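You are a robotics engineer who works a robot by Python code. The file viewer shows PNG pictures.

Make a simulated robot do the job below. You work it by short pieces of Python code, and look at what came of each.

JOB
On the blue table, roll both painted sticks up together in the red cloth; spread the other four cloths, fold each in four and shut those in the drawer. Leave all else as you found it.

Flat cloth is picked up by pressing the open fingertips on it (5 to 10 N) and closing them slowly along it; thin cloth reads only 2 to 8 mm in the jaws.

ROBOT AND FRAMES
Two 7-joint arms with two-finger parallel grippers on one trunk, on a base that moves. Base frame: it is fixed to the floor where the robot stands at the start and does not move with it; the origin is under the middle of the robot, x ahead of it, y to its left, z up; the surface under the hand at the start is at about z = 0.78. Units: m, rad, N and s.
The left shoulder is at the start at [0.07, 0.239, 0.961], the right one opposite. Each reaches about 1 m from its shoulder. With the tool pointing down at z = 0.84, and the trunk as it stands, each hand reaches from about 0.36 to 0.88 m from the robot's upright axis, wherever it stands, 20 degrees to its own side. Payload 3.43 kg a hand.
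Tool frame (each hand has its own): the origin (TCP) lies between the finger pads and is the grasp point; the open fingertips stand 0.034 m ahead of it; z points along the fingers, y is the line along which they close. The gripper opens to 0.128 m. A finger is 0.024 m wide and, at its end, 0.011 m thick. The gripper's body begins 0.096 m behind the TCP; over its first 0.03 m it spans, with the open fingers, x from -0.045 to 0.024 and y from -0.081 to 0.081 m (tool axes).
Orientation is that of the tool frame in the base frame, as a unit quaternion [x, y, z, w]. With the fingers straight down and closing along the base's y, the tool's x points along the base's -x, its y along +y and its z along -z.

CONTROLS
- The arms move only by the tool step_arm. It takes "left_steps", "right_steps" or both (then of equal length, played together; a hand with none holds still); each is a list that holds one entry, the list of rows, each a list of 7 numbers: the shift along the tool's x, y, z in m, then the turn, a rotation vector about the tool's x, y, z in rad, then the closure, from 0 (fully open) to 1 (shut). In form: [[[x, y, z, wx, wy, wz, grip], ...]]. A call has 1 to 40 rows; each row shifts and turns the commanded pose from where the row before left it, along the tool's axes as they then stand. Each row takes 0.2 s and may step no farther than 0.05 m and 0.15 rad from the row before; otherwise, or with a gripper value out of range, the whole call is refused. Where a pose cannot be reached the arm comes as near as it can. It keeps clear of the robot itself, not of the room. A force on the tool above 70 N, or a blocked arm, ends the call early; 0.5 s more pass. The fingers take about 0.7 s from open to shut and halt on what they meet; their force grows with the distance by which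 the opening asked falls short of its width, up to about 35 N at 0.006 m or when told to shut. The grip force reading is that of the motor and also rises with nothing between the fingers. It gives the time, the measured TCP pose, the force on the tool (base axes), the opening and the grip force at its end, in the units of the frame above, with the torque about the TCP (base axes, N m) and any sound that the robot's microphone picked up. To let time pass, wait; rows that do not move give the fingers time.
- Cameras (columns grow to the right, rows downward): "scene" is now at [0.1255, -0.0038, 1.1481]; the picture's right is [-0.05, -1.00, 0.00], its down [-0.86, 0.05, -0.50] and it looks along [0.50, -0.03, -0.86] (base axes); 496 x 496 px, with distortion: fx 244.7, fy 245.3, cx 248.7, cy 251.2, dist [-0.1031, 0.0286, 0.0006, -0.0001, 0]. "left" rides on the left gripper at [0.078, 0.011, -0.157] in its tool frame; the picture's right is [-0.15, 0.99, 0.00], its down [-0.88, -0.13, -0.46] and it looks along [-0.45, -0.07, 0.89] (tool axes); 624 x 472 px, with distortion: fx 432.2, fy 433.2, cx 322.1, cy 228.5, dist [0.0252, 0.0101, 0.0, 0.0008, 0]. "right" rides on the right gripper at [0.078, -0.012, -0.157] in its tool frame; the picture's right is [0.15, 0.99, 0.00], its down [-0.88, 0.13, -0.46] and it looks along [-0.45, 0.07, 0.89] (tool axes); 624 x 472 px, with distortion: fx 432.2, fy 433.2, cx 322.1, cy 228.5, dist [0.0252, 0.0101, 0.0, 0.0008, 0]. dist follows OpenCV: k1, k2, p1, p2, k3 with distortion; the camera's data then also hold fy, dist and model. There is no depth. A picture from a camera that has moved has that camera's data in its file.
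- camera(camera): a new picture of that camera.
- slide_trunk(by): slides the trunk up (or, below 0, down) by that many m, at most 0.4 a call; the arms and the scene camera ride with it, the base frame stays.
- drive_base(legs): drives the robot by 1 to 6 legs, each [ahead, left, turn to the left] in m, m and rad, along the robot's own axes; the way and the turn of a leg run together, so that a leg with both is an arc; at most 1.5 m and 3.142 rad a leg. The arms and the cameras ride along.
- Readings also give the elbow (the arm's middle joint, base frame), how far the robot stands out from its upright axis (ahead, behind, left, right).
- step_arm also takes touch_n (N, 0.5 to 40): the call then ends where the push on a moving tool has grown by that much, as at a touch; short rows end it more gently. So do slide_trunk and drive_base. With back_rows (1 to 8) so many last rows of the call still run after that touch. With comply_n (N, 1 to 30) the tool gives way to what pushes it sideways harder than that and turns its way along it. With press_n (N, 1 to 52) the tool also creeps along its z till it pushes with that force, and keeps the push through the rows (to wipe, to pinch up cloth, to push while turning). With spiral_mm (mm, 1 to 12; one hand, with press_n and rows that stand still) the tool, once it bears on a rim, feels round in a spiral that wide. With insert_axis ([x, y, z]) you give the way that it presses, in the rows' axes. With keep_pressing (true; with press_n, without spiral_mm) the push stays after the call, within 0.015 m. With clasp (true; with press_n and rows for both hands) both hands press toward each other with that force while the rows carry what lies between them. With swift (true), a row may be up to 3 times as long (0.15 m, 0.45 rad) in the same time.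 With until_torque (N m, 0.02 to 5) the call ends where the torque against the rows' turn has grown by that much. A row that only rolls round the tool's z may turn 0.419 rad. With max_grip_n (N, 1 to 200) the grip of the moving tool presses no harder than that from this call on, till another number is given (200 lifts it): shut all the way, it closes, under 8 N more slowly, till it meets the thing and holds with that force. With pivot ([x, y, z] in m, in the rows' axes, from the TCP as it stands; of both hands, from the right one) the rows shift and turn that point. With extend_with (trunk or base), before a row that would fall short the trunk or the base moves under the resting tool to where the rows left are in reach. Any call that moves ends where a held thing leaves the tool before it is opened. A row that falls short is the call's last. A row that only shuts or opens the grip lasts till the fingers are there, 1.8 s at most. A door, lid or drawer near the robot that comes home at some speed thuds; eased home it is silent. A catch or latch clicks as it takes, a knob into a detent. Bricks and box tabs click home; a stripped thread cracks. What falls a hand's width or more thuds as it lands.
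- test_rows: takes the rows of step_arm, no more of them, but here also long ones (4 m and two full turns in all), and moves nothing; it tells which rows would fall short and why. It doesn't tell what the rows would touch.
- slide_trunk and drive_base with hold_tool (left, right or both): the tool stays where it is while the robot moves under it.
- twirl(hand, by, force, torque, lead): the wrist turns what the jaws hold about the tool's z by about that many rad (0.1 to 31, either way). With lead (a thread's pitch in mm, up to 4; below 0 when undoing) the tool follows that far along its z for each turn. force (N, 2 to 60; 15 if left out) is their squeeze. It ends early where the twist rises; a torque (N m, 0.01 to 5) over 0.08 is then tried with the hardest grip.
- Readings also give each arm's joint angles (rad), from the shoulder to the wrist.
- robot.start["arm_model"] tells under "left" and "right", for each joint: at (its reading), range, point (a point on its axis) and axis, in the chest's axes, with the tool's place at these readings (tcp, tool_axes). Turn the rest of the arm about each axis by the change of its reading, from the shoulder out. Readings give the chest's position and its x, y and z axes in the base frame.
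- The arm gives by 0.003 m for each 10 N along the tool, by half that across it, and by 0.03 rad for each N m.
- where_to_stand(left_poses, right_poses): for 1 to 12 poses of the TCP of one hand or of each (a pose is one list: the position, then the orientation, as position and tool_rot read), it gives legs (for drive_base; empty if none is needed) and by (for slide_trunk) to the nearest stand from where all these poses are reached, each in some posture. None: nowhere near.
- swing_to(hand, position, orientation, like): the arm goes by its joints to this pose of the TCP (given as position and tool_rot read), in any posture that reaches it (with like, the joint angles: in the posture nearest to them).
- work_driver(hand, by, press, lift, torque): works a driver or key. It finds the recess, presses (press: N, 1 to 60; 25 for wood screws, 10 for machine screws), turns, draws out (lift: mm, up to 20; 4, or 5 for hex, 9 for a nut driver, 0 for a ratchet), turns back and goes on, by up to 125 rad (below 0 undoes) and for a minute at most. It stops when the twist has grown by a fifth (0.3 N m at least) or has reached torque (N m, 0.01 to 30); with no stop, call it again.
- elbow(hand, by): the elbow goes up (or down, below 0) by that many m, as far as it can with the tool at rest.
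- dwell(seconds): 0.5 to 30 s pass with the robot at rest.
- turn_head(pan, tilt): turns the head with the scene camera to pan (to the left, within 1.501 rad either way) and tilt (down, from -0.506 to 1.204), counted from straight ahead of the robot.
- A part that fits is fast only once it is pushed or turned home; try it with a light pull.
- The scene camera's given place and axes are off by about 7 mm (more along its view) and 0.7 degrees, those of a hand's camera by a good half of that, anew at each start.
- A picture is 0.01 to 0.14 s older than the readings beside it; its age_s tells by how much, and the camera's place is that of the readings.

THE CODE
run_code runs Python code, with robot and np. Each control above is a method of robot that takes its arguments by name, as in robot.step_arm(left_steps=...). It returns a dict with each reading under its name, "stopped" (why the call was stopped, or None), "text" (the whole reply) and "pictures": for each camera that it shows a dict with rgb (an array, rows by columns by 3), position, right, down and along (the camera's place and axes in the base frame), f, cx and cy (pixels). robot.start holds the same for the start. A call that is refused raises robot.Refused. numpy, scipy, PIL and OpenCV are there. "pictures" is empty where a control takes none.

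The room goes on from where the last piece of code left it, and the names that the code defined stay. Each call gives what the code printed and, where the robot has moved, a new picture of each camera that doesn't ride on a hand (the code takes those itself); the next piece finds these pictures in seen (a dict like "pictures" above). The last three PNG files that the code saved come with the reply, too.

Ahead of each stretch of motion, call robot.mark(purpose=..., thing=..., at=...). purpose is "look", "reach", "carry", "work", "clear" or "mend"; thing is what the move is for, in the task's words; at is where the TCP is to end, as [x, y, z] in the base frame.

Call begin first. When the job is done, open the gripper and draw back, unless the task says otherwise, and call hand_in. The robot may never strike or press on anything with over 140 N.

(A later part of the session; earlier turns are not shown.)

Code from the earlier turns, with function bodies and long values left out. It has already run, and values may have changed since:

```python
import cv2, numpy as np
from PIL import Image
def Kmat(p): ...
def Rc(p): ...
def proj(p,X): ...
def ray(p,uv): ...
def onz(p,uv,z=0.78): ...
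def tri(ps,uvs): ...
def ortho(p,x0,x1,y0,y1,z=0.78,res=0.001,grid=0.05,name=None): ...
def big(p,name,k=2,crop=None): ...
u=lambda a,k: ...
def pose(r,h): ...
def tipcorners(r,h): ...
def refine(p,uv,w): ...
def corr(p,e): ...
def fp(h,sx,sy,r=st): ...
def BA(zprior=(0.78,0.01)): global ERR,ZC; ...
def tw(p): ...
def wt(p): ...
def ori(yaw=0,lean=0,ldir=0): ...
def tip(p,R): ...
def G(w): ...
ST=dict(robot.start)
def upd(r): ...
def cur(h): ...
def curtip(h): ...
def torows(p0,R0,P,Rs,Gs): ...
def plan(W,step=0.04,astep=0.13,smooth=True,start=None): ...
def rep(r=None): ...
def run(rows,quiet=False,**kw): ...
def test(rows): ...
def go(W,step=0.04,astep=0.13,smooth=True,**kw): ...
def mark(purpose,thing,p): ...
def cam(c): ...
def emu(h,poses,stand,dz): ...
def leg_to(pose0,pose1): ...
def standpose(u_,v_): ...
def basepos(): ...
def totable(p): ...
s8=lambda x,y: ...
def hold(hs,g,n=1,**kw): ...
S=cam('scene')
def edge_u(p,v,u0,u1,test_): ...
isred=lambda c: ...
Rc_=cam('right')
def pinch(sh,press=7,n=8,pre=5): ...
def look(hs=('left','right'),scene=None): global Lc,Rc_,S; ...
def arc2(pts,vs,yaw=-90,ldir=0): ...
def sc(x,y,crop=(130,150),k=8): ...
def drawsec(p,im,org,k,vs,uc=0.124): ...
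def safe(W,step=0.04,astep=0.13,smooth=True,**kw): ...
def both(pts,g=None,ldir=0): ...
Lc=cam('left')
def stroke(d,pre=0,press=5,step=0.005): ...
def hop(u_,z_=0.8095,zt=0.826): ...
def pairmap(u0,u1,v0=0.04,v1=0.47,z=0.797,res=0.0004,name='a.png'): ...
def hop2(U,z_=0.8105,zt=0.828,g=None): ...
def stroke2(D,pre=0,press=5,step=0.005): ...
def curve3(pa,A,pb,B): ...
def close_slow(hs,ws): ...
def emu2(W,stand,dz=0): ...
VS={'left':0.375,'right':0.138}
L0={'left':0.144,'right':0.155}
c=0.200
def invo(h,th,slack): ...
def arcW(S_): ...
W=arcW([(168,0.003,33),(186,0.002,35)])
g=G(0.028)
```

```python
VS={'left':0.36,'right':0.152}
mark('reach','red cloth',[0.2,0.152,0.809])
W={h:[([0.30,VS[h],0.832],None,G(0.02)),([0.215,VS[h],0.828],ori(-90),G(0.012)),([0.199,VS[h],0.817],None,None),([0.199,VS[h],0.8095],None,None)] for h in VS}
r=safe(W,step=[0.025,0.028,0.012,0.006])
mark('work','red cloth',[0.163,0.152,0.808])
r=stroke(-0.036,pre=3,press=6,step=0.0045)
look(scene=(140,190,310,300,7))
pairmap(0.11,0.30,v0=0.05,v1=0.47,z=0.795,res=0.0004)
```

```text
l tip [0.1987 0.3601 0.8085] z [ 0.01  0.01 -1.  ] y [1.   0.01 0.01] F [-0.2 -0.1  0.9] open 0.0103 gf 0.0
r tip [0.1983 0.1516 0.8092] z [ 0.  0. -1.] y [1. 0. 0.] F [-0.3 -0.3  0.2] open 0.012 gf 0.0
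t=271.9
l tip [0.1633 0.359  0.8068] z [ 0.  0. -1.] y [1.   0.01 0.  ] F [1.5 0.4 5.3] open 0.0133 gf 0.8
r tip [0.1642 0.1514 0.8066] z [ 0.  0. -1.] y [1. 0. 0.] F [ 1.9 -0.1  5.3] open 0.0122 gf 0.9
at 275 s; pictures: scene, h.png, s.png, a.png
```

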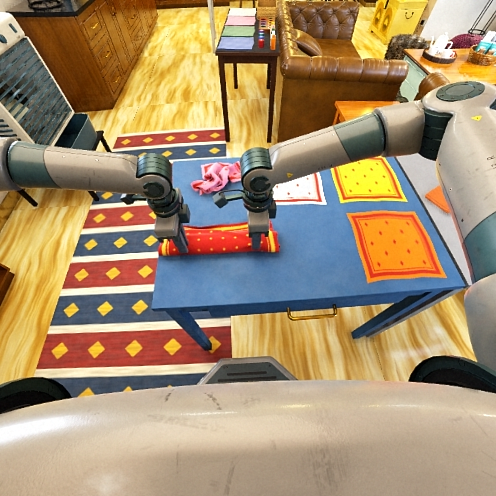

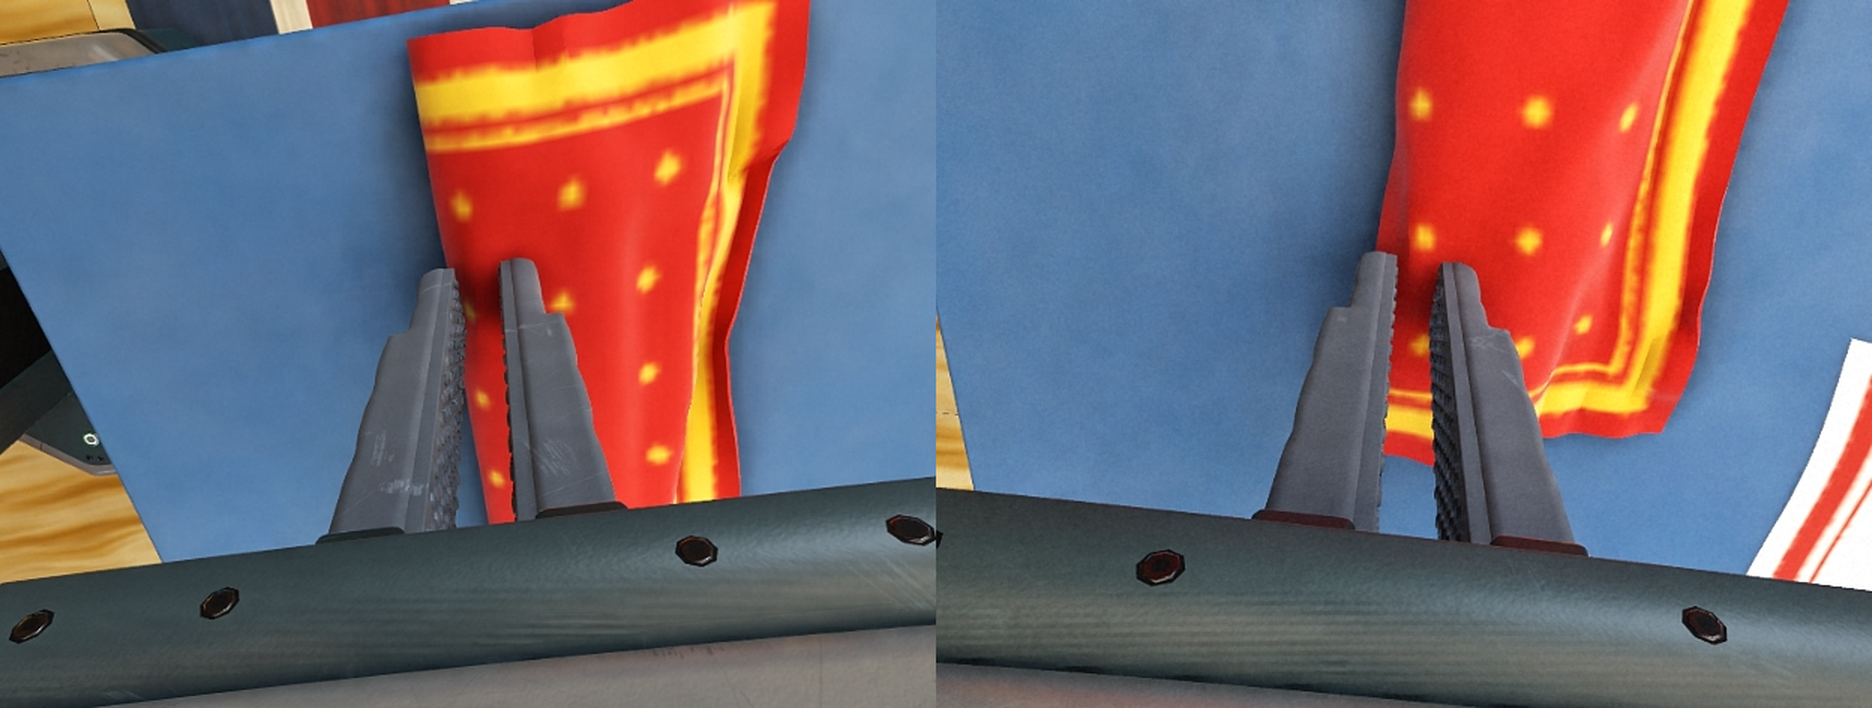

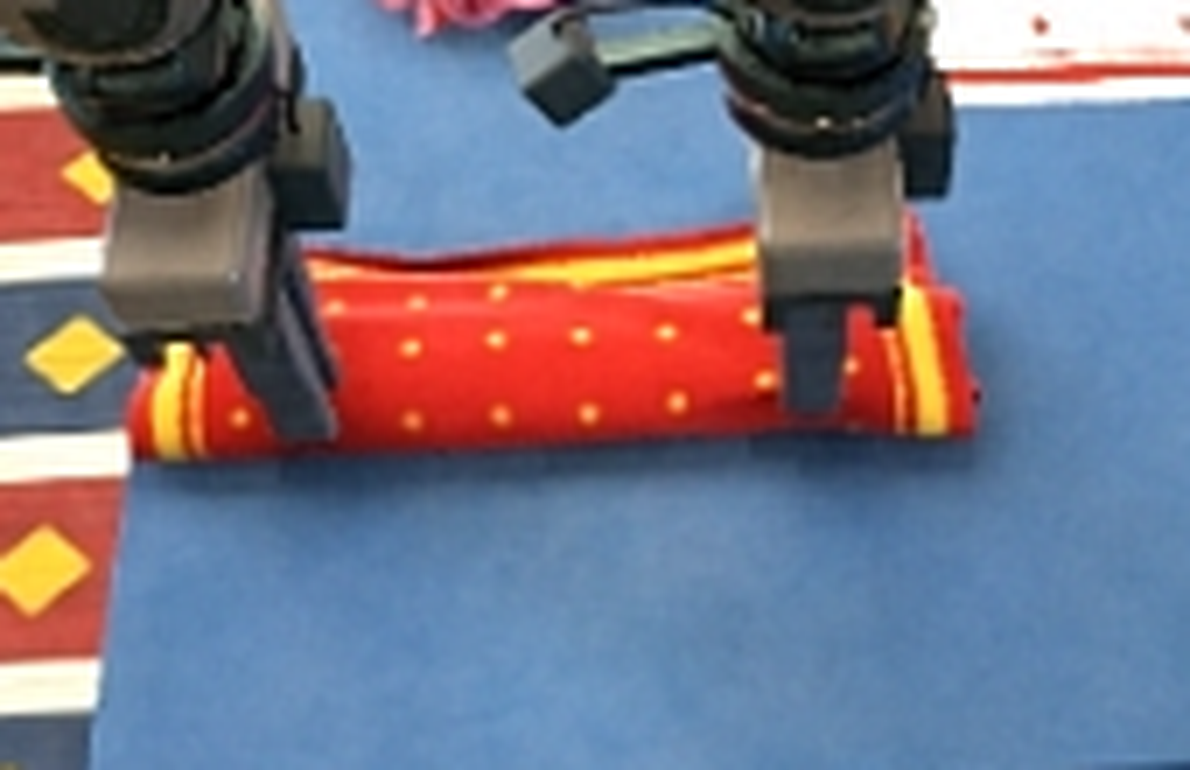

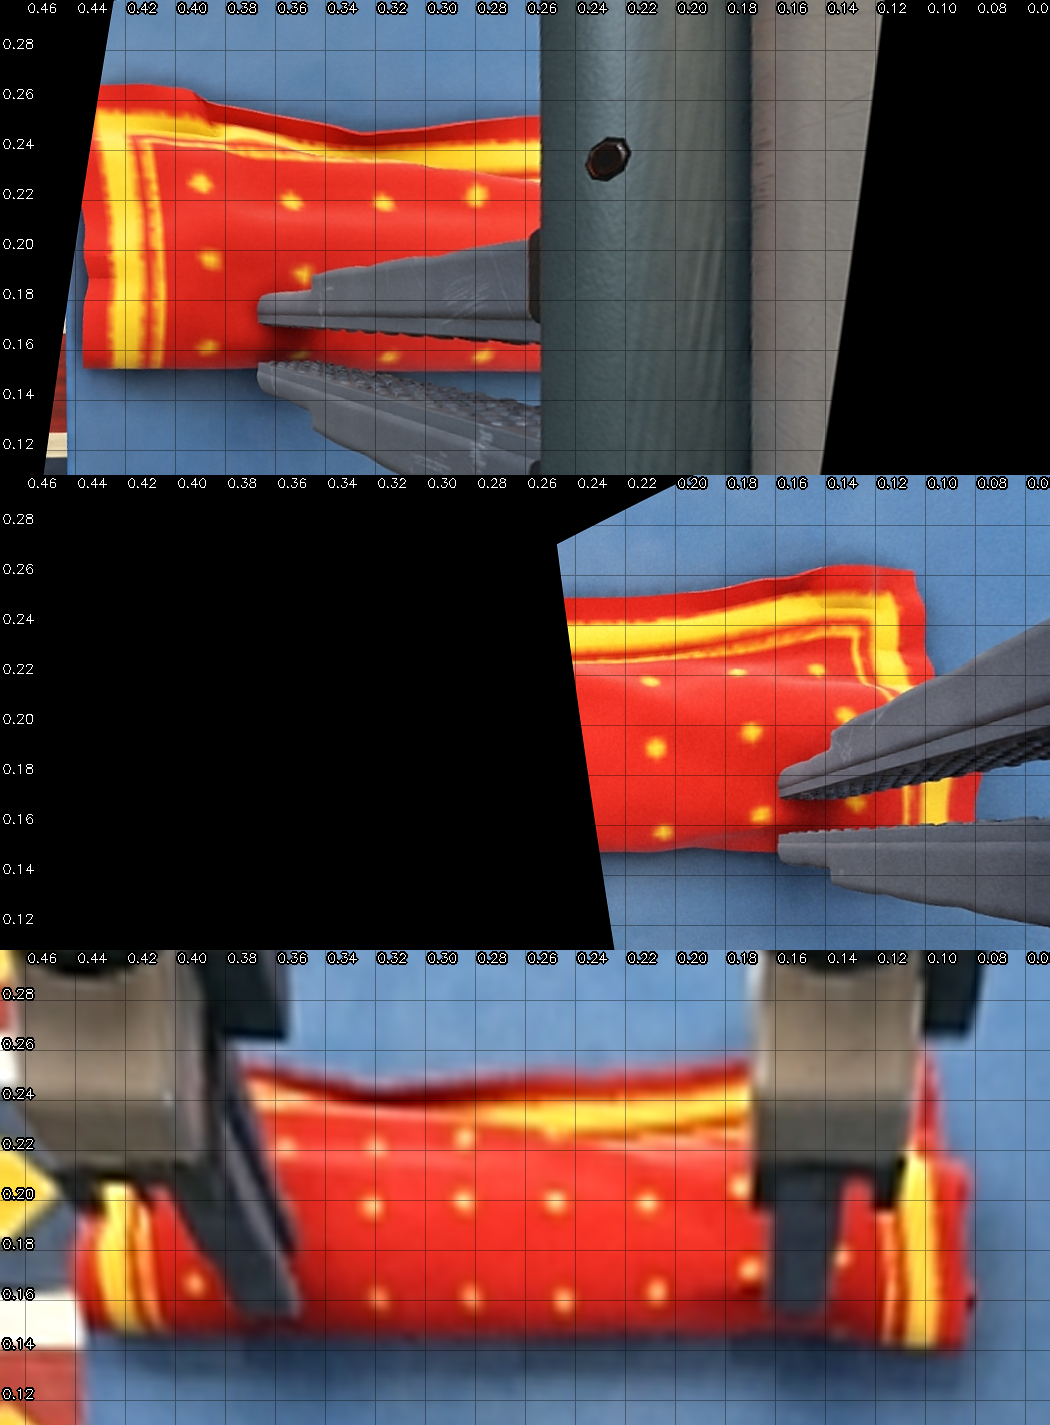

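```python
r=stroke(-0.018,pre=0,press=6,step=0.0045)
W={h:[([curtip(h)[0],VS[h],0.82],None,None),([0.172,VS[h],0.824],ori(-90),None),([0.174,VS[h],0.815],None,None)] for h in VS}
r=safe(W,step=[0.012,0.016,0.008])
look(scene=(140,190,310,300,7))
pairmap(0.11,0.28,v0=0.05,v1=0.47,z=0.795,res=0.0004)
```

```text
l tip [0.145  0.3587 0.8064] z [ 0.  0. -1.] y [1.   0.01 0.  ] F [ 1.  -0.1  4.9] open 0.0131 gf 0.1
r tip [0.1454 0.1516 0.807 ] z [ 0.01  0.   -1.  ] y [1.   0.   0.01] F [0.6 0.3 8.3] open 0.012 gf 0.3
l tip [0.1734 0.3604 0.8132] z [-0. -0. -1.] y [ 1. -0. -0.] F [-0.3  0.   0.8] open 0.0131 gf 0.0
r tip [0.1736 0.1515 0.8122] z [ 0.  0. -1.] y [1. 0. 0.] F [0.  0.  0.1] open 0.012 gf 0.0
t=278.2
at 278 s; pictures: scene, h.png, s.png, a.png
```

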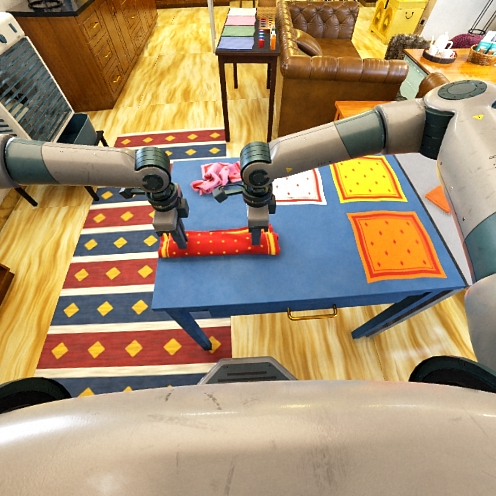

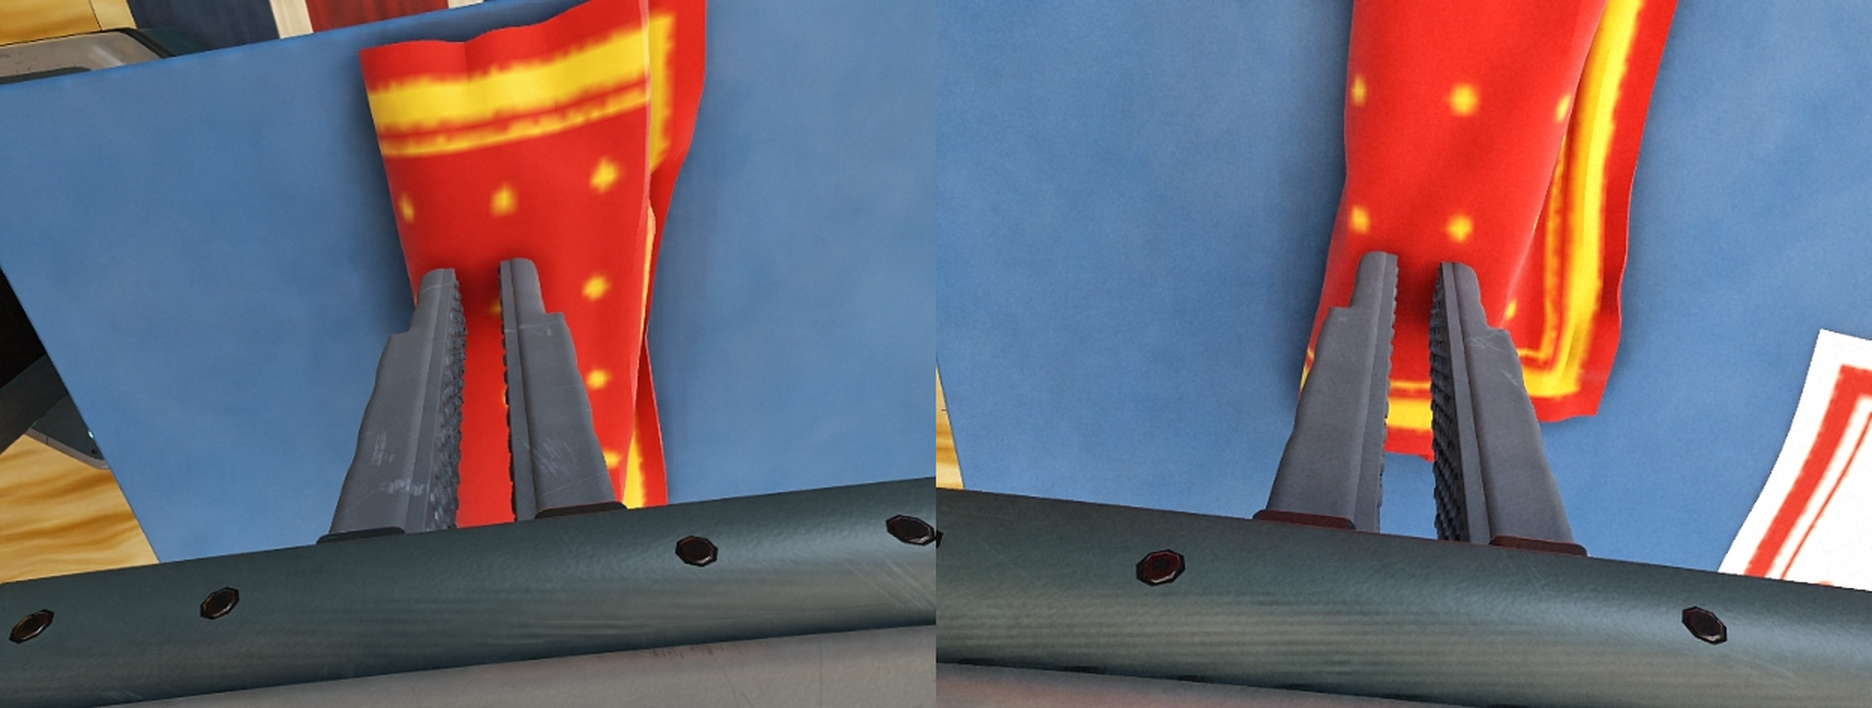

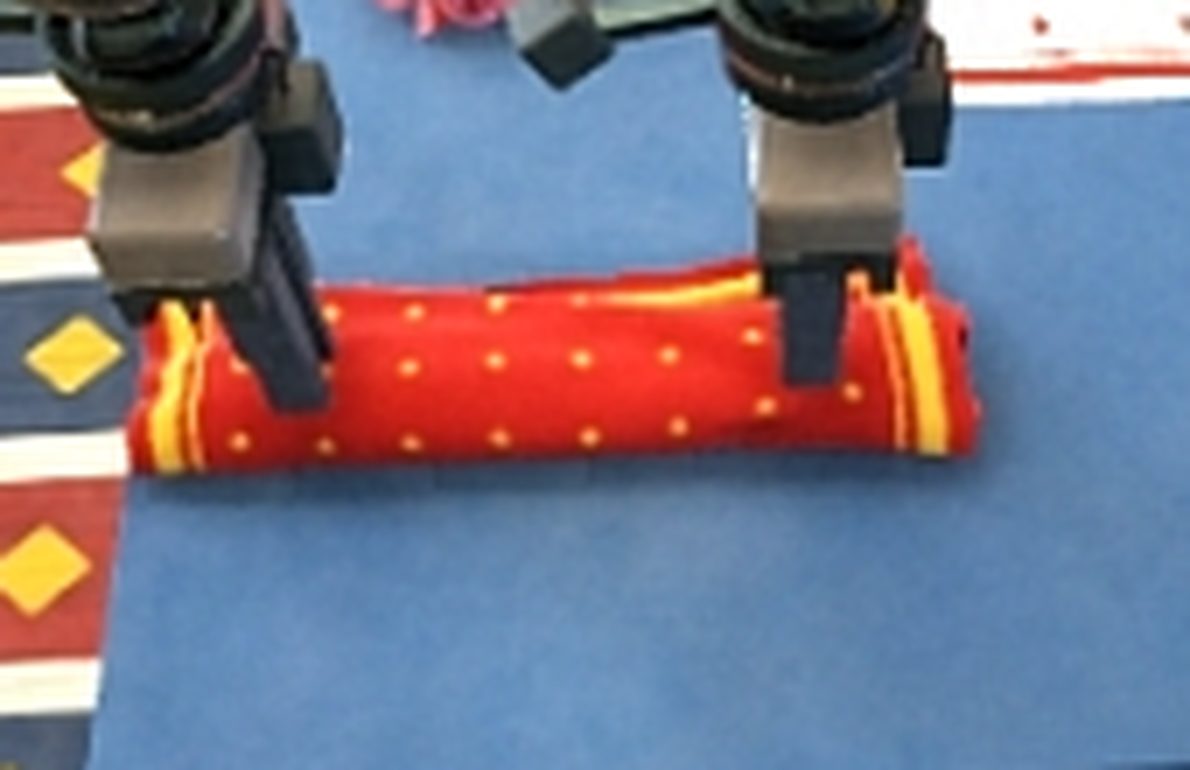

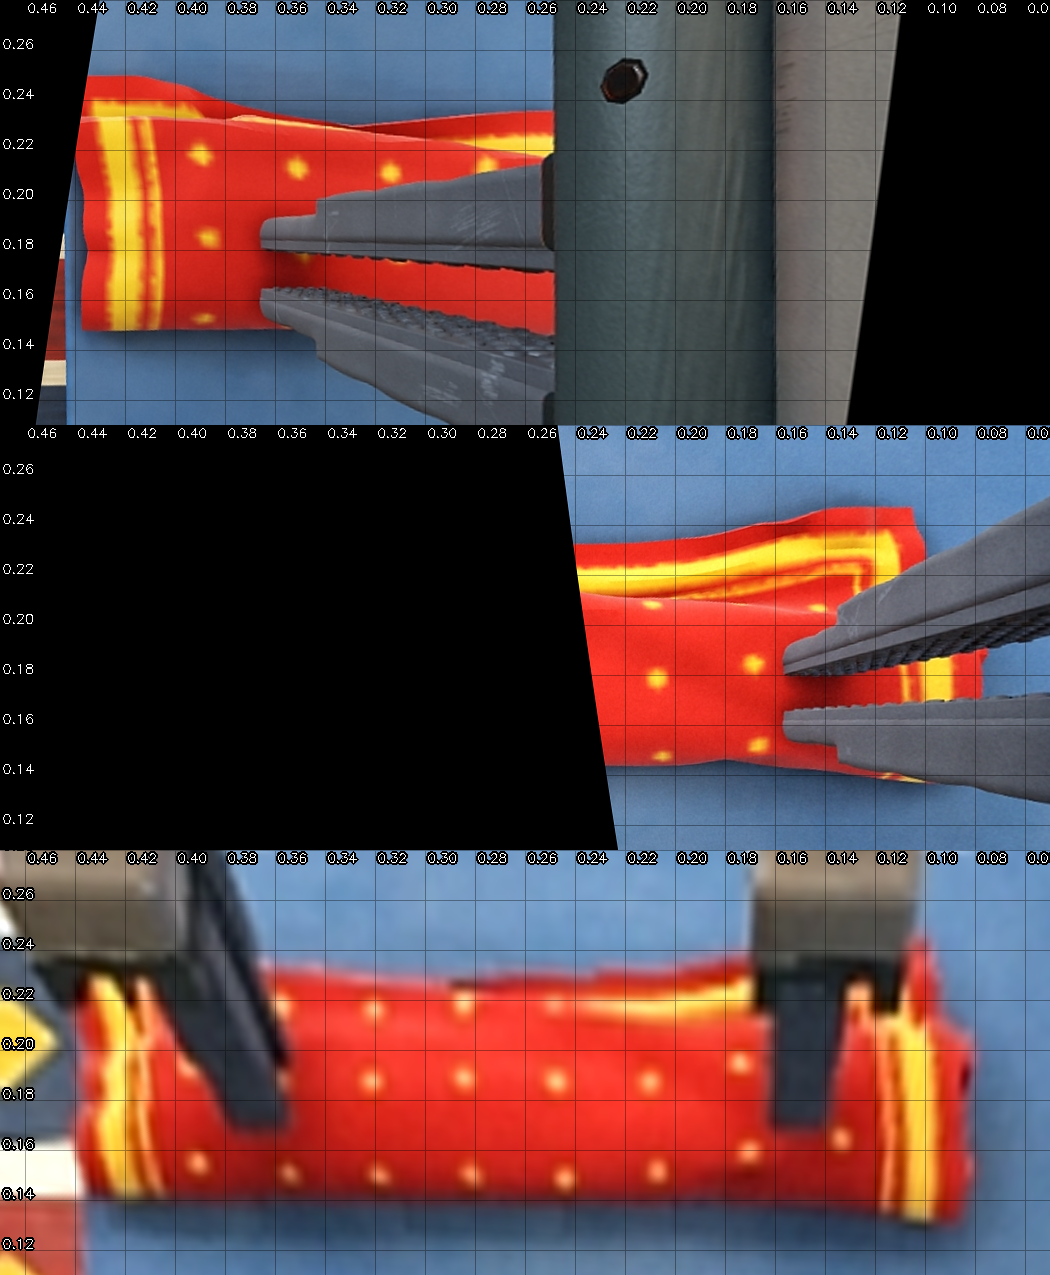

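```python
def dots(p,box,thr=None):
    im=p['rgb'].astype(float);x0,y0,x1,y1=box
    g=im[...,1];bg=cv2.medianBlur(p['rgb'][...,1].copy(),21 if p is not S else 7).astype(float)
    d=cv2.GaussianBlur(g-bg,(0,0),1.5 if p is not S else 0.5)
    from scipy import ndimage as ni
    mx=(d==ni.maximum_filter(d,9 if p is not S else 5))&(d>(thr or 35))
    out=[]
    for y,x in zip(*np.nonzero(mx)):
        if x0<x<x1 and y0<y<y1:
            k=7 if p is not S else 2
            w=np.clip(d[y-k:y+k+1,x-k:x+k+1]-0.3*d[y,x],0,None);Y,X=np.mgrid[y-k:y+k+1,x-k:x+k+1]
            out.append(((w*X).sum()/w.sum(),(w*Y).sum()/w.sum()))
    return out
dS=dots(S,(168,228,270,258),25);dL=dots(Lc,(240,110,440,340));dR=dots(Rc_,(260,30,440,260))
for name,p,D in(('L',Lc,dL),('R',Rc_,dR)):
    for a_ in D:
        best=None
        for b_ in dS:
            o=tri([p,S],[a_,b_]);X=o[0] if isinstance(o,tuple) else o
            if 0.775<X[2]<0.825:
                e=np.linalg.norm(proj(S,X[None])[0]-b_)
                if best is None or e<best[0]:best=(e,X)
        if best and best[0]<1.5:print(name,np.round(a_),best[1].round(4),round(best[0],2))
```

```text
L [335. 133.] [0.1844 0.3904 0.8076] 0.22
L [271. 139.] [0.1531 0.3893 0.7985] 0.12
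L [433. 148.] [0.2361 0.3674 0.7894] 1.14
L [432. 158.] [0.2335 0.3651 0.7948] 0.66
L [352. 176.] [0.1915 0.3591 0.7878] 0.43
L [431. 176.] [0.2285 0.3611 0.8046] 0.08
L [300. 182.] [0.1608 0.3581 0.7787] 0.16
L [396. 191.] [0.2114 0.3549 0.8036] 0.03
L [429. 194.] [0.2237 0.3574 0.8142] 0.82
L [427. 208.] [0.2201 0.3549 0.821 ] 1.34
L [374. 212.] [0.1994 0.3513 0.8186] 0.39
L [399. 252.] [0.2103 0.3188 0.8026] 0.09
L [422. 305.] [0.2187 0.282  0.8005] 1.28
L [407. 306.] [0.2122 0.2828 0.804 ] 0.09
L [423. 334.] [0.2224 0.2481 0.7902] 0.27
R [282.  60.] [0.148  0.2062 0.8011] 0.19
R [351.  66.] [0.1771 0.2091 0.81  ] 0.16
R [417.  71.] [0.2031 0.2129 0.8147] 0.65
R [414. 113.] [0.2095 0.1907 0.8065] 0.84
R [438. 113.] [0.2258 0.1896 0.7845] 0.45
R [412. 128.] [0.2079 0.188  0.8109] 0.16
R [437. 131.] [0.2234 0.1861 0.7913] 0.86
R [411. 136.] [0.2069 0.1867 0.8137] 0.68
R [436. 138.] [0.2293 0.1764 0.7829] 0.75
R [282. 146.] [0.1524 0.1703 0.8065] 0.08
R [397. 149.] [0.2032 0.1773 0.819 ] 0.82
R [410. 151.] [0.2107 0.1761 0.8096] 0.44
R [349. 152.] [0.1823 0.1741 0.8137] 0.12
R [409. 159.] [0.2095 0.1747 0.8128] 0.15
R [409. 173.] [0.2147 0.1639 0.7936] 0.77
R [389. 174.] [0.2029 0.1655 0.8088] 0.31
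R [388. 179.] [0.2015 0.165  0.8117] 0.6
R [408. 222.] [0.2274 0.1272 0.782 ] 1.01
R [392. 234.] [0.2148 0.1283 0.8008] 0.68
R [404. 234.] [0.2227 0.1263 0.7915] 0.21
R [419. 236.] [0.2326 0.1235 0.7811] 0.58
R [394. 253.] [0.2237 0.1061 0.7761] 0.01
R [315. 256.] [0.1743 0.1133 0.7991] 1.03
R [324. 256.] [0.1788 0.1118 0.7938] 1.41
R [395. 257.] [0.2235 0.1056 0.7781] 0.4
at 278 s; pictures: none, as the robot has not moved
```

```python
mark('look','red cloth',[0.185,0.475,0.805])
r=safe({'left':[([0.176,0.375,0.835],ori(-90,10,90),G(0.04)),([0.185,0.45,0.83],ori(-90,42,90),G(0.09)),([0.185,0.478,0.805],ori(-90,60,90),G(0.11))]},step=0.03,astep=0.14)
look()
big(Lc,'b.png',4,(170,130,480,340))
```

```text
l tip [0.1858 0.4777 0.8055] z [ 0.   -0.87 -0.5 ] y [ 1. -0.  0.] F [-1.9 -1.   5.2] open 0.1081 gf 0.0
r tip [0.1735 0.1518 0.812 ] z [ 0.  0. -1.] y [1. 0. 0.] F [-0.1  0.1  0.4] open 0.012 gf 0.1
t=280.9
at 281 s; pictures: scene, h.png, b.png
```

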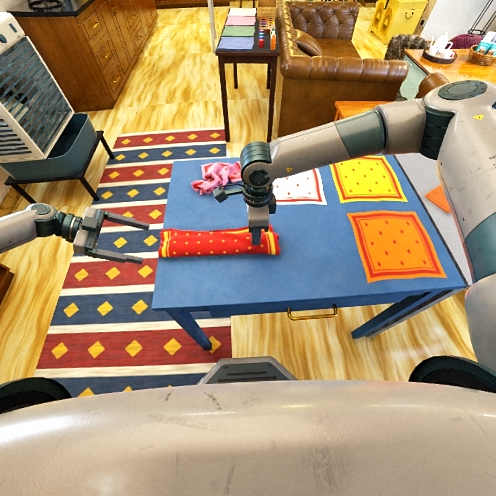

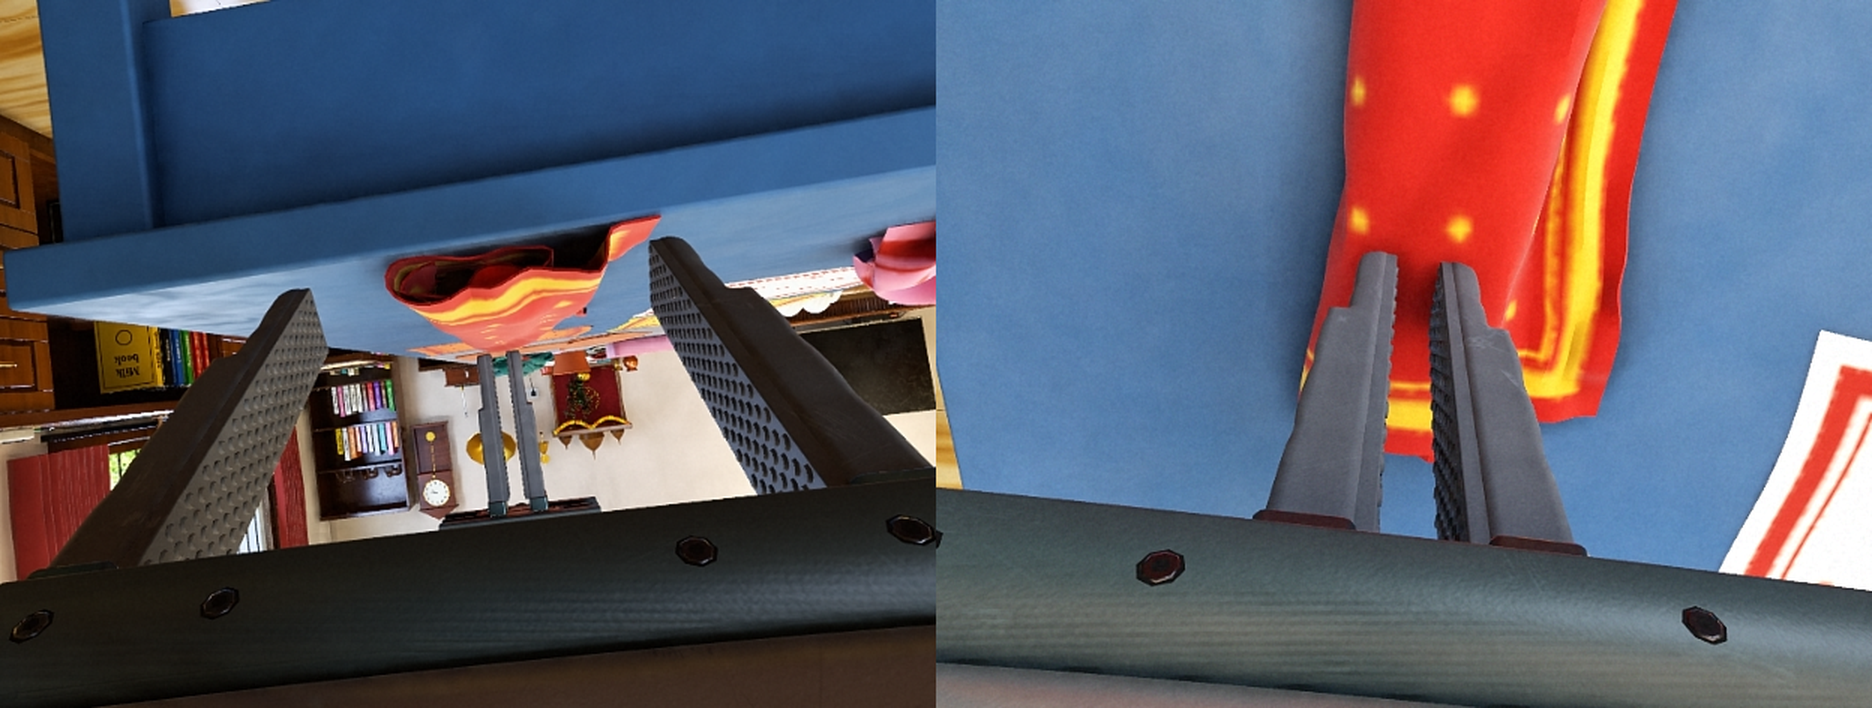

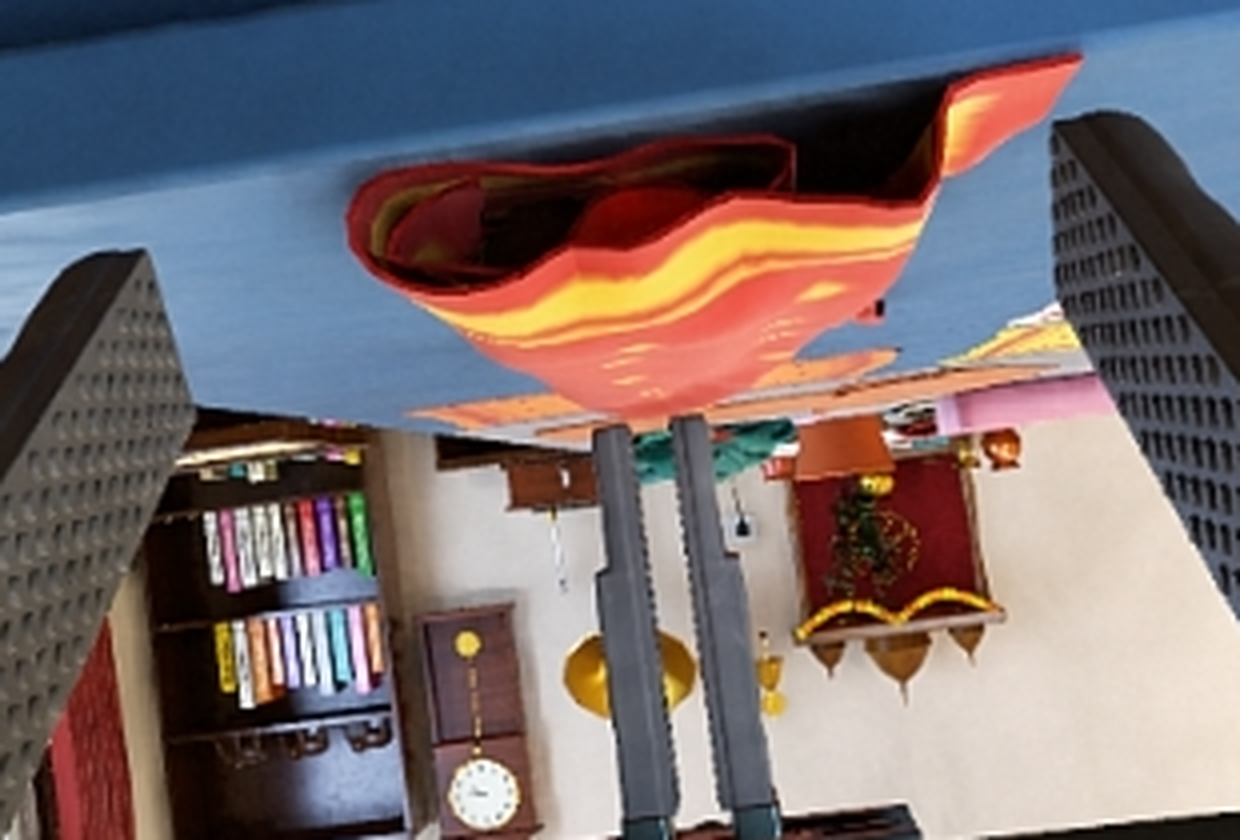

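```python
def endview(p,v,u0,u1,z0=0.772,z1=0.825,res=0.0001,gam=0.5):
    U,Z=np.meshgrid(np.arange(u0,u1,res),np.arange(z1,z0,-res))
    uv=proj(p,np.c_[U.ravel(),np.full(U.size,v),Z.ravel()]).astype(np.float32).reshape(*U.shape,2)
    im=cv2.remap(np.ascontiguousarray(p['rgb']),uv[...,0],uv[...,1],cv2.INTER_CUBIC)
    im=(255*(im/255.)**gam).astype(np.uint8)
    for gu in np.arange(np.ceil(u0*100)/100,u1,0.01):
        x=int((gu-u0)/res);cv2.line(im,(x,0),(x,12),(255,255,255),1);cv2.putText(im,'%.2f'%gu,(x+2,24),0,0.5,(0,0,0),1)
    for gz in np.arange(0.78,z1,0.01):
        y=int((z1-gz)/res);cv2.line(im,(0,y),(12,y),(255,255,255),1);cv2.putText(im,'%.2f'%gz,(14,y+4),0,0.5,(0,0,0),1)
    return im
acc=np.mean([cam('left')['rgb'].astype(float) for i in range(6)],0)
P=dict(Lc);P['rgb']=acc.astype(np.uint8)
Image.fromarray(np.vstack([endview(P,0.436,0.135,0.26),endview(P,0.40,0.135,0.26)])).save('a.png')
```

```text
at 281 s; pictures: a.png
```

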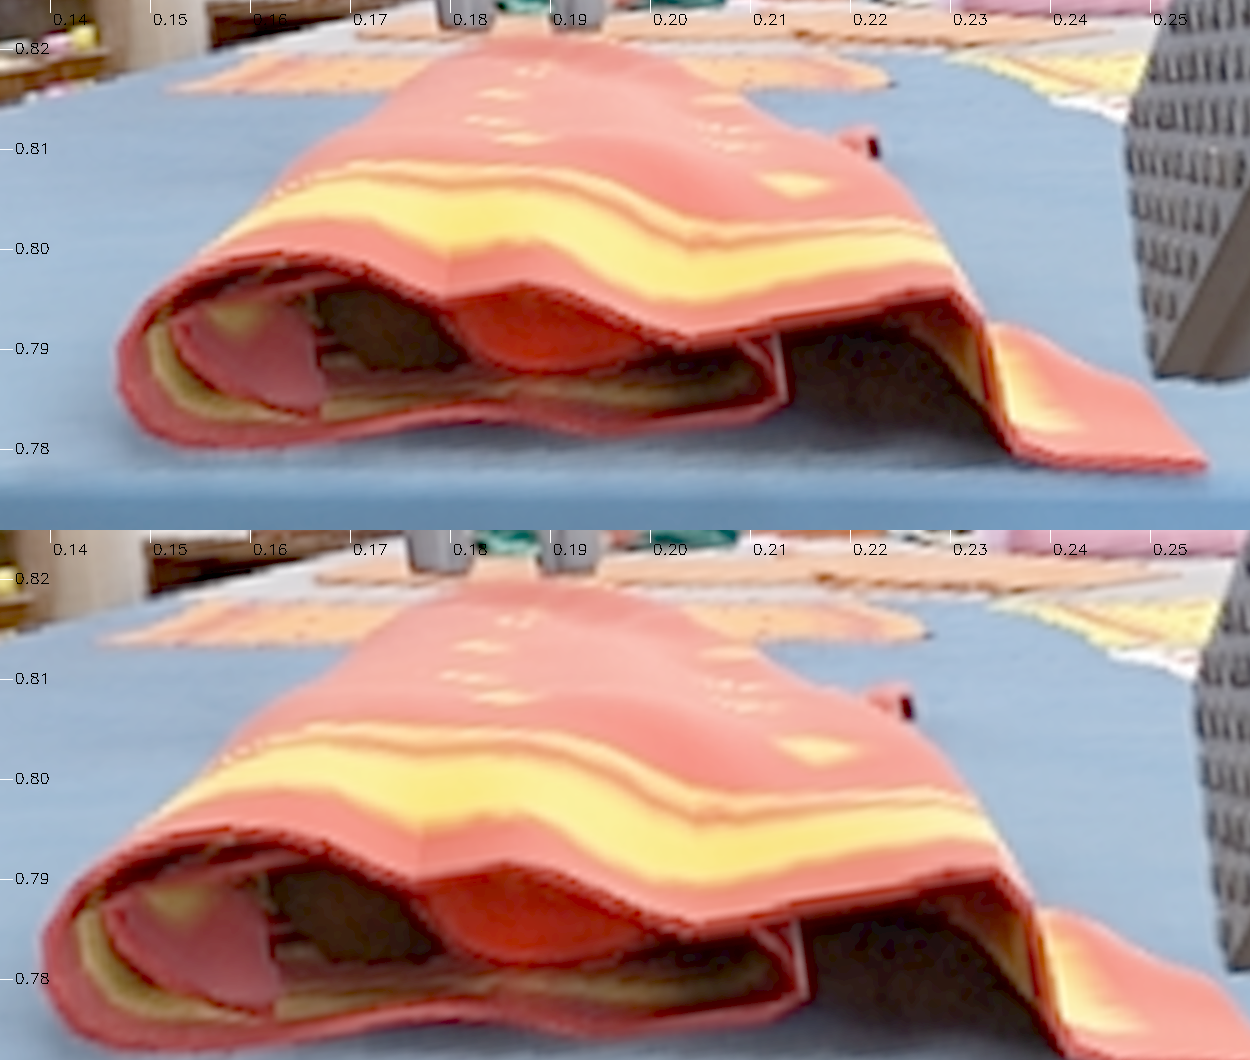

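```python
mark('reach','red cloth',[0.177,0.36,0.809])
r=safe({'left':[([0.183,0.45,0.83],ori(-90,40,90),G(0.07)),([0.178,0.372,0.833],ori(-90,6,90),G(0.014)),([0.177,0.36,0.82],ori(-90),G(0.012)),([0.177,0.36,0.809],None,None)],
        'right':[(None,None,None),(None,None,None),(None,None,None),([0.1735,0.152,0.809],ori(-90),None)]},step=[0.03,0.03,0.015,0.007],astep=0.14)
mark('work','red cloth',[0.118,0.152,0.807])
r=stroke2({'left':-0.057,'right':-0.054},pre=3,press=6,step=0.005)
look(scene=(140,190,310,300,7))
pairmap(0.08,0.25,v0=0.05,v1=0.47,z=0.795,res=0.0004)
```

```text
l tip [0.1763 0.3603 0.8083] z [ 0.  0. -1.] y [ 1. -0.  0.] F [-0.1  0.2  1. ] open 0.0101 gf 0.1
r tip [0.1734 0.1516 0.8087] z [-0.01 -0.01 -1.  ] y [ 1.    0.   -0.01] F [ 0.4 -0.5  0. ] open 0.012 gf 0.1
t=284.0
l tip [0.1196 0.3602 0.8074] z [ 0.  0. -1.] y [ 1. -0.  0.] F [-0.1 -0.1  3.3] open 0.0113 gf 0.1
r tip [0.1196 0.1529 0.8073] z [-0. -0. -1.] y [ 1.  0. -0.] F [-0.5  0.8  5.4] open 0.012 gf 0.1
at 287 s; pictures: scene, h.png, s.png, a.png
```

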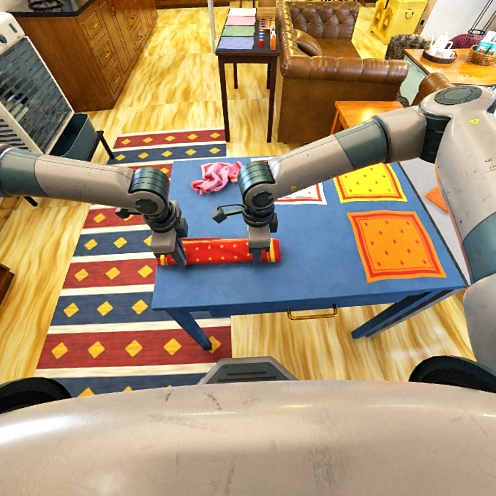

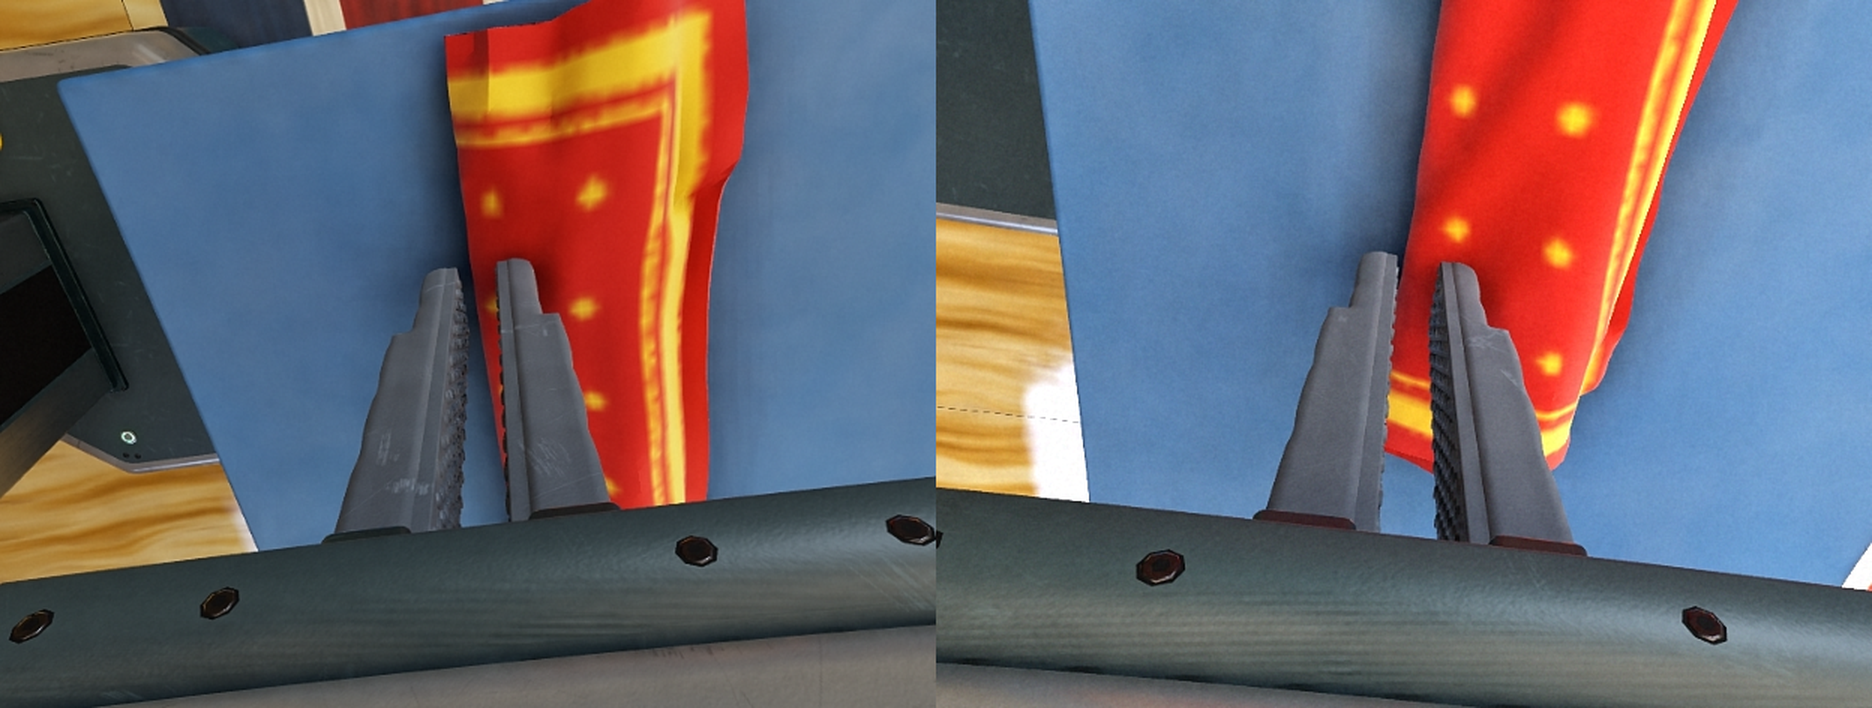

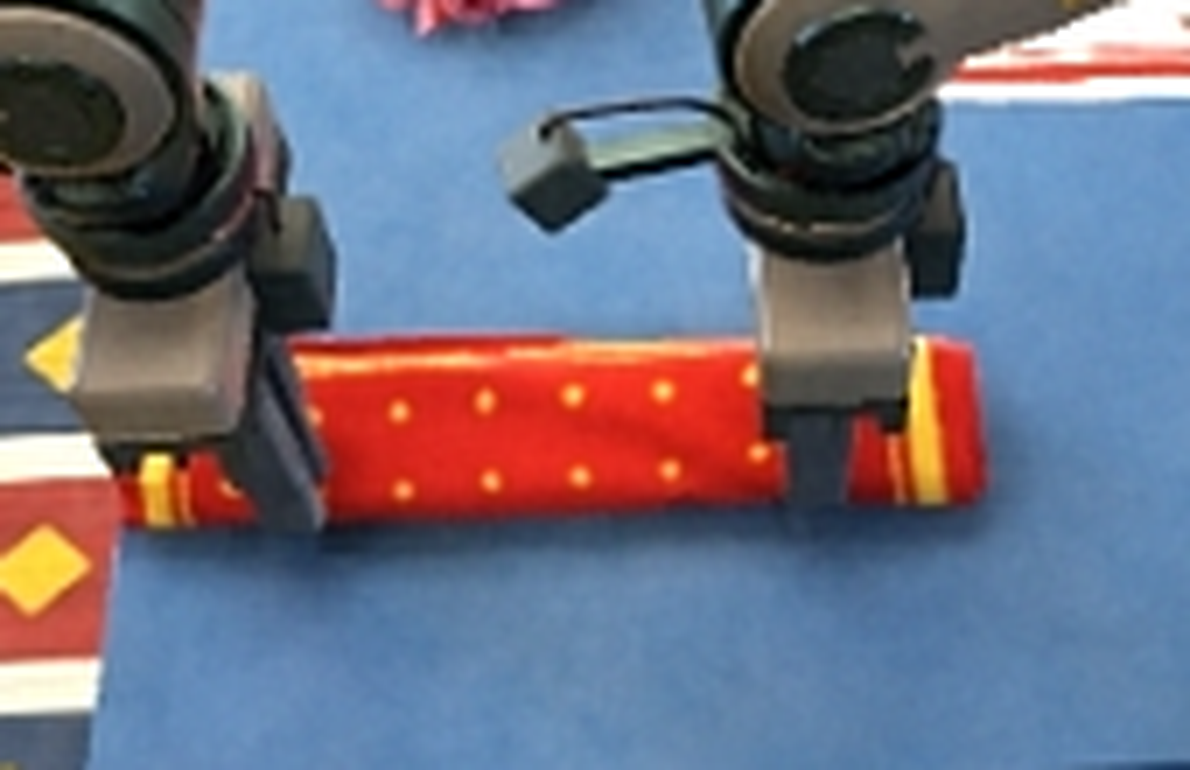

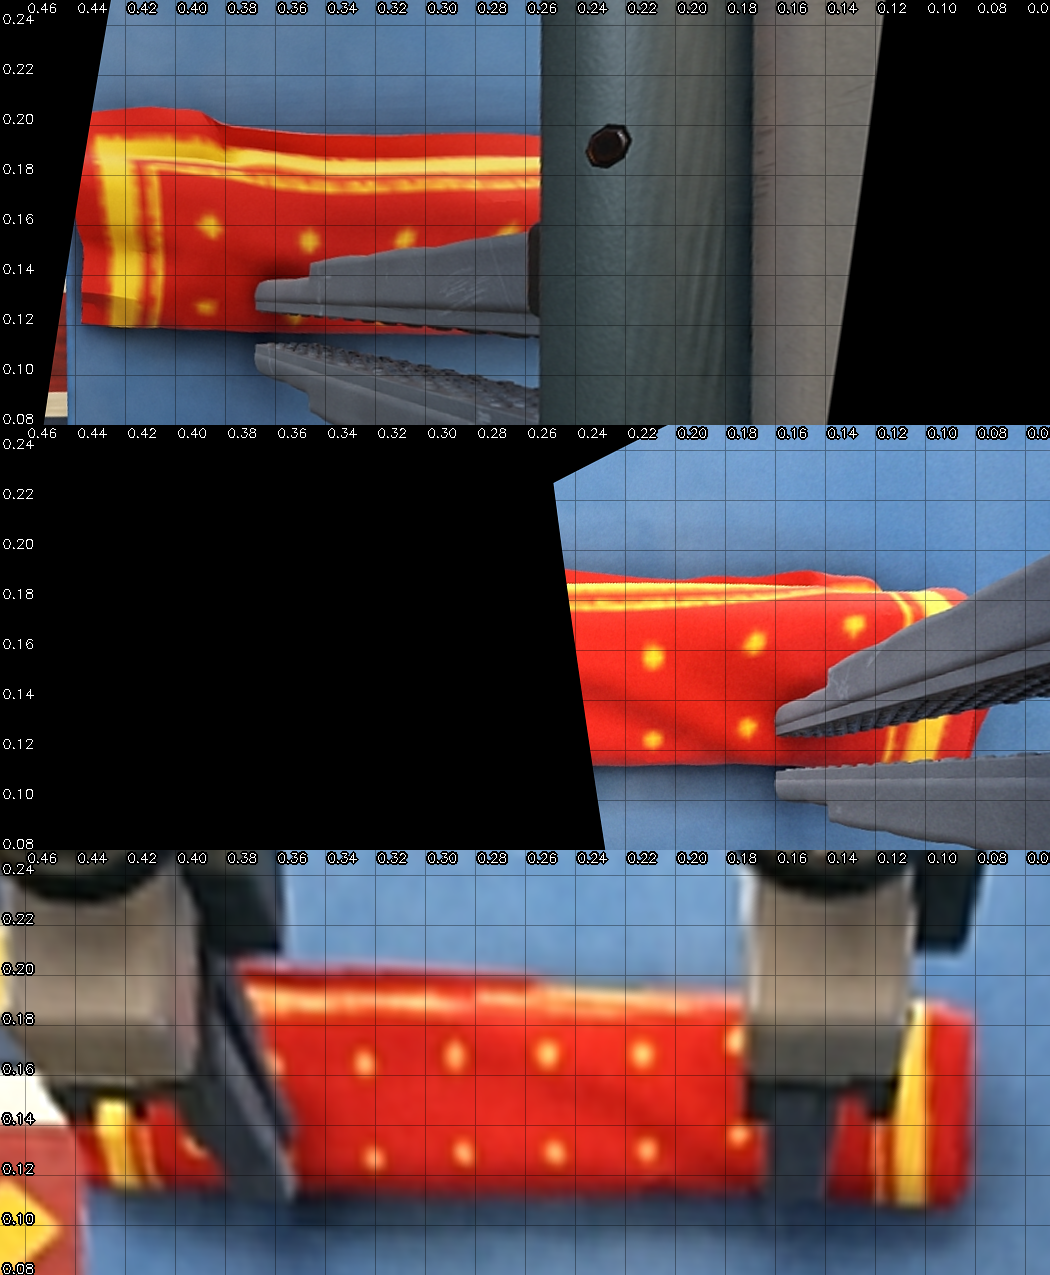

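```python
mark('work','red cloth',[0.2,0.18,0.788])
VE={'left':0.385,'right':0.185};UE={'left':0.2015,'right':0.2025}
W={h:[([0.121,VS[h],0.821],None,None),([0.165,VE[h],0.822],ori(-90),None),([UE[h]-0.012,VE[h],0.8145],None,None),([UE[h]-0.002,VE[h],0.803],None,None),([UE[h],VE[h],0.788],None,None),([UE[h],VE[h],0.7865],None,None)] for h in VS}
r=safe(W,step=[0.012,0.022,0.014,0.008,0.007,0.0005])
mark('clear','red cloth',[0.30,0.2,0.86])
W={'left':[([0.225,0.385,0.795],None,None),([0.27,0.39,0.85],None,G(0.03)),([0.31,0.42,0.88],None,None)],
   'right':[([0.225,0.185,0.795],None,None),([0.27,0.19,0.85],None,G(0.03)),([0.31,0.21,0.88],None,None)]}
r=safe(W,step=[0.014,0.03,0.03])
look(scene=(140,150,310,300,7))
print(ST['stands out'],ST['chest position'])
```

```text
l tip [0.2014 0.3852 0.7858] z [-0.  0. -1.] y [ 1. -0. -0.] F [ 0.1 -0.2  2.3] open 0.0115 gf 0.0
r tip [0.2026 0.1835 0.7845] z [-0. -0. -1.] y [ 1.   -0.01 -0.  ] F [0.4 0.3 1. ] open 0.012 gf 0.0
t=290.6
l tip [0.3095 0.4205 0.8796] z [-0.  0. -1.] y [ 1. -0. -0.] F [-0.7 -0.   0.4] open 0.0285 gf 0.0
r tip [0.31   0.2098 0.8806] z [-0.  0. -1.] y [ 1.   -0.01 -0.  ] F [ 0.3 -0.1  0.2] open 0.029 gf 0.0
t=293.0
[0.72, 0.3, 0.54, 0.36] [-0.1192, 0.1227, 1.2115]
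at 293 s; pictures: scene, h.png, s.png
```

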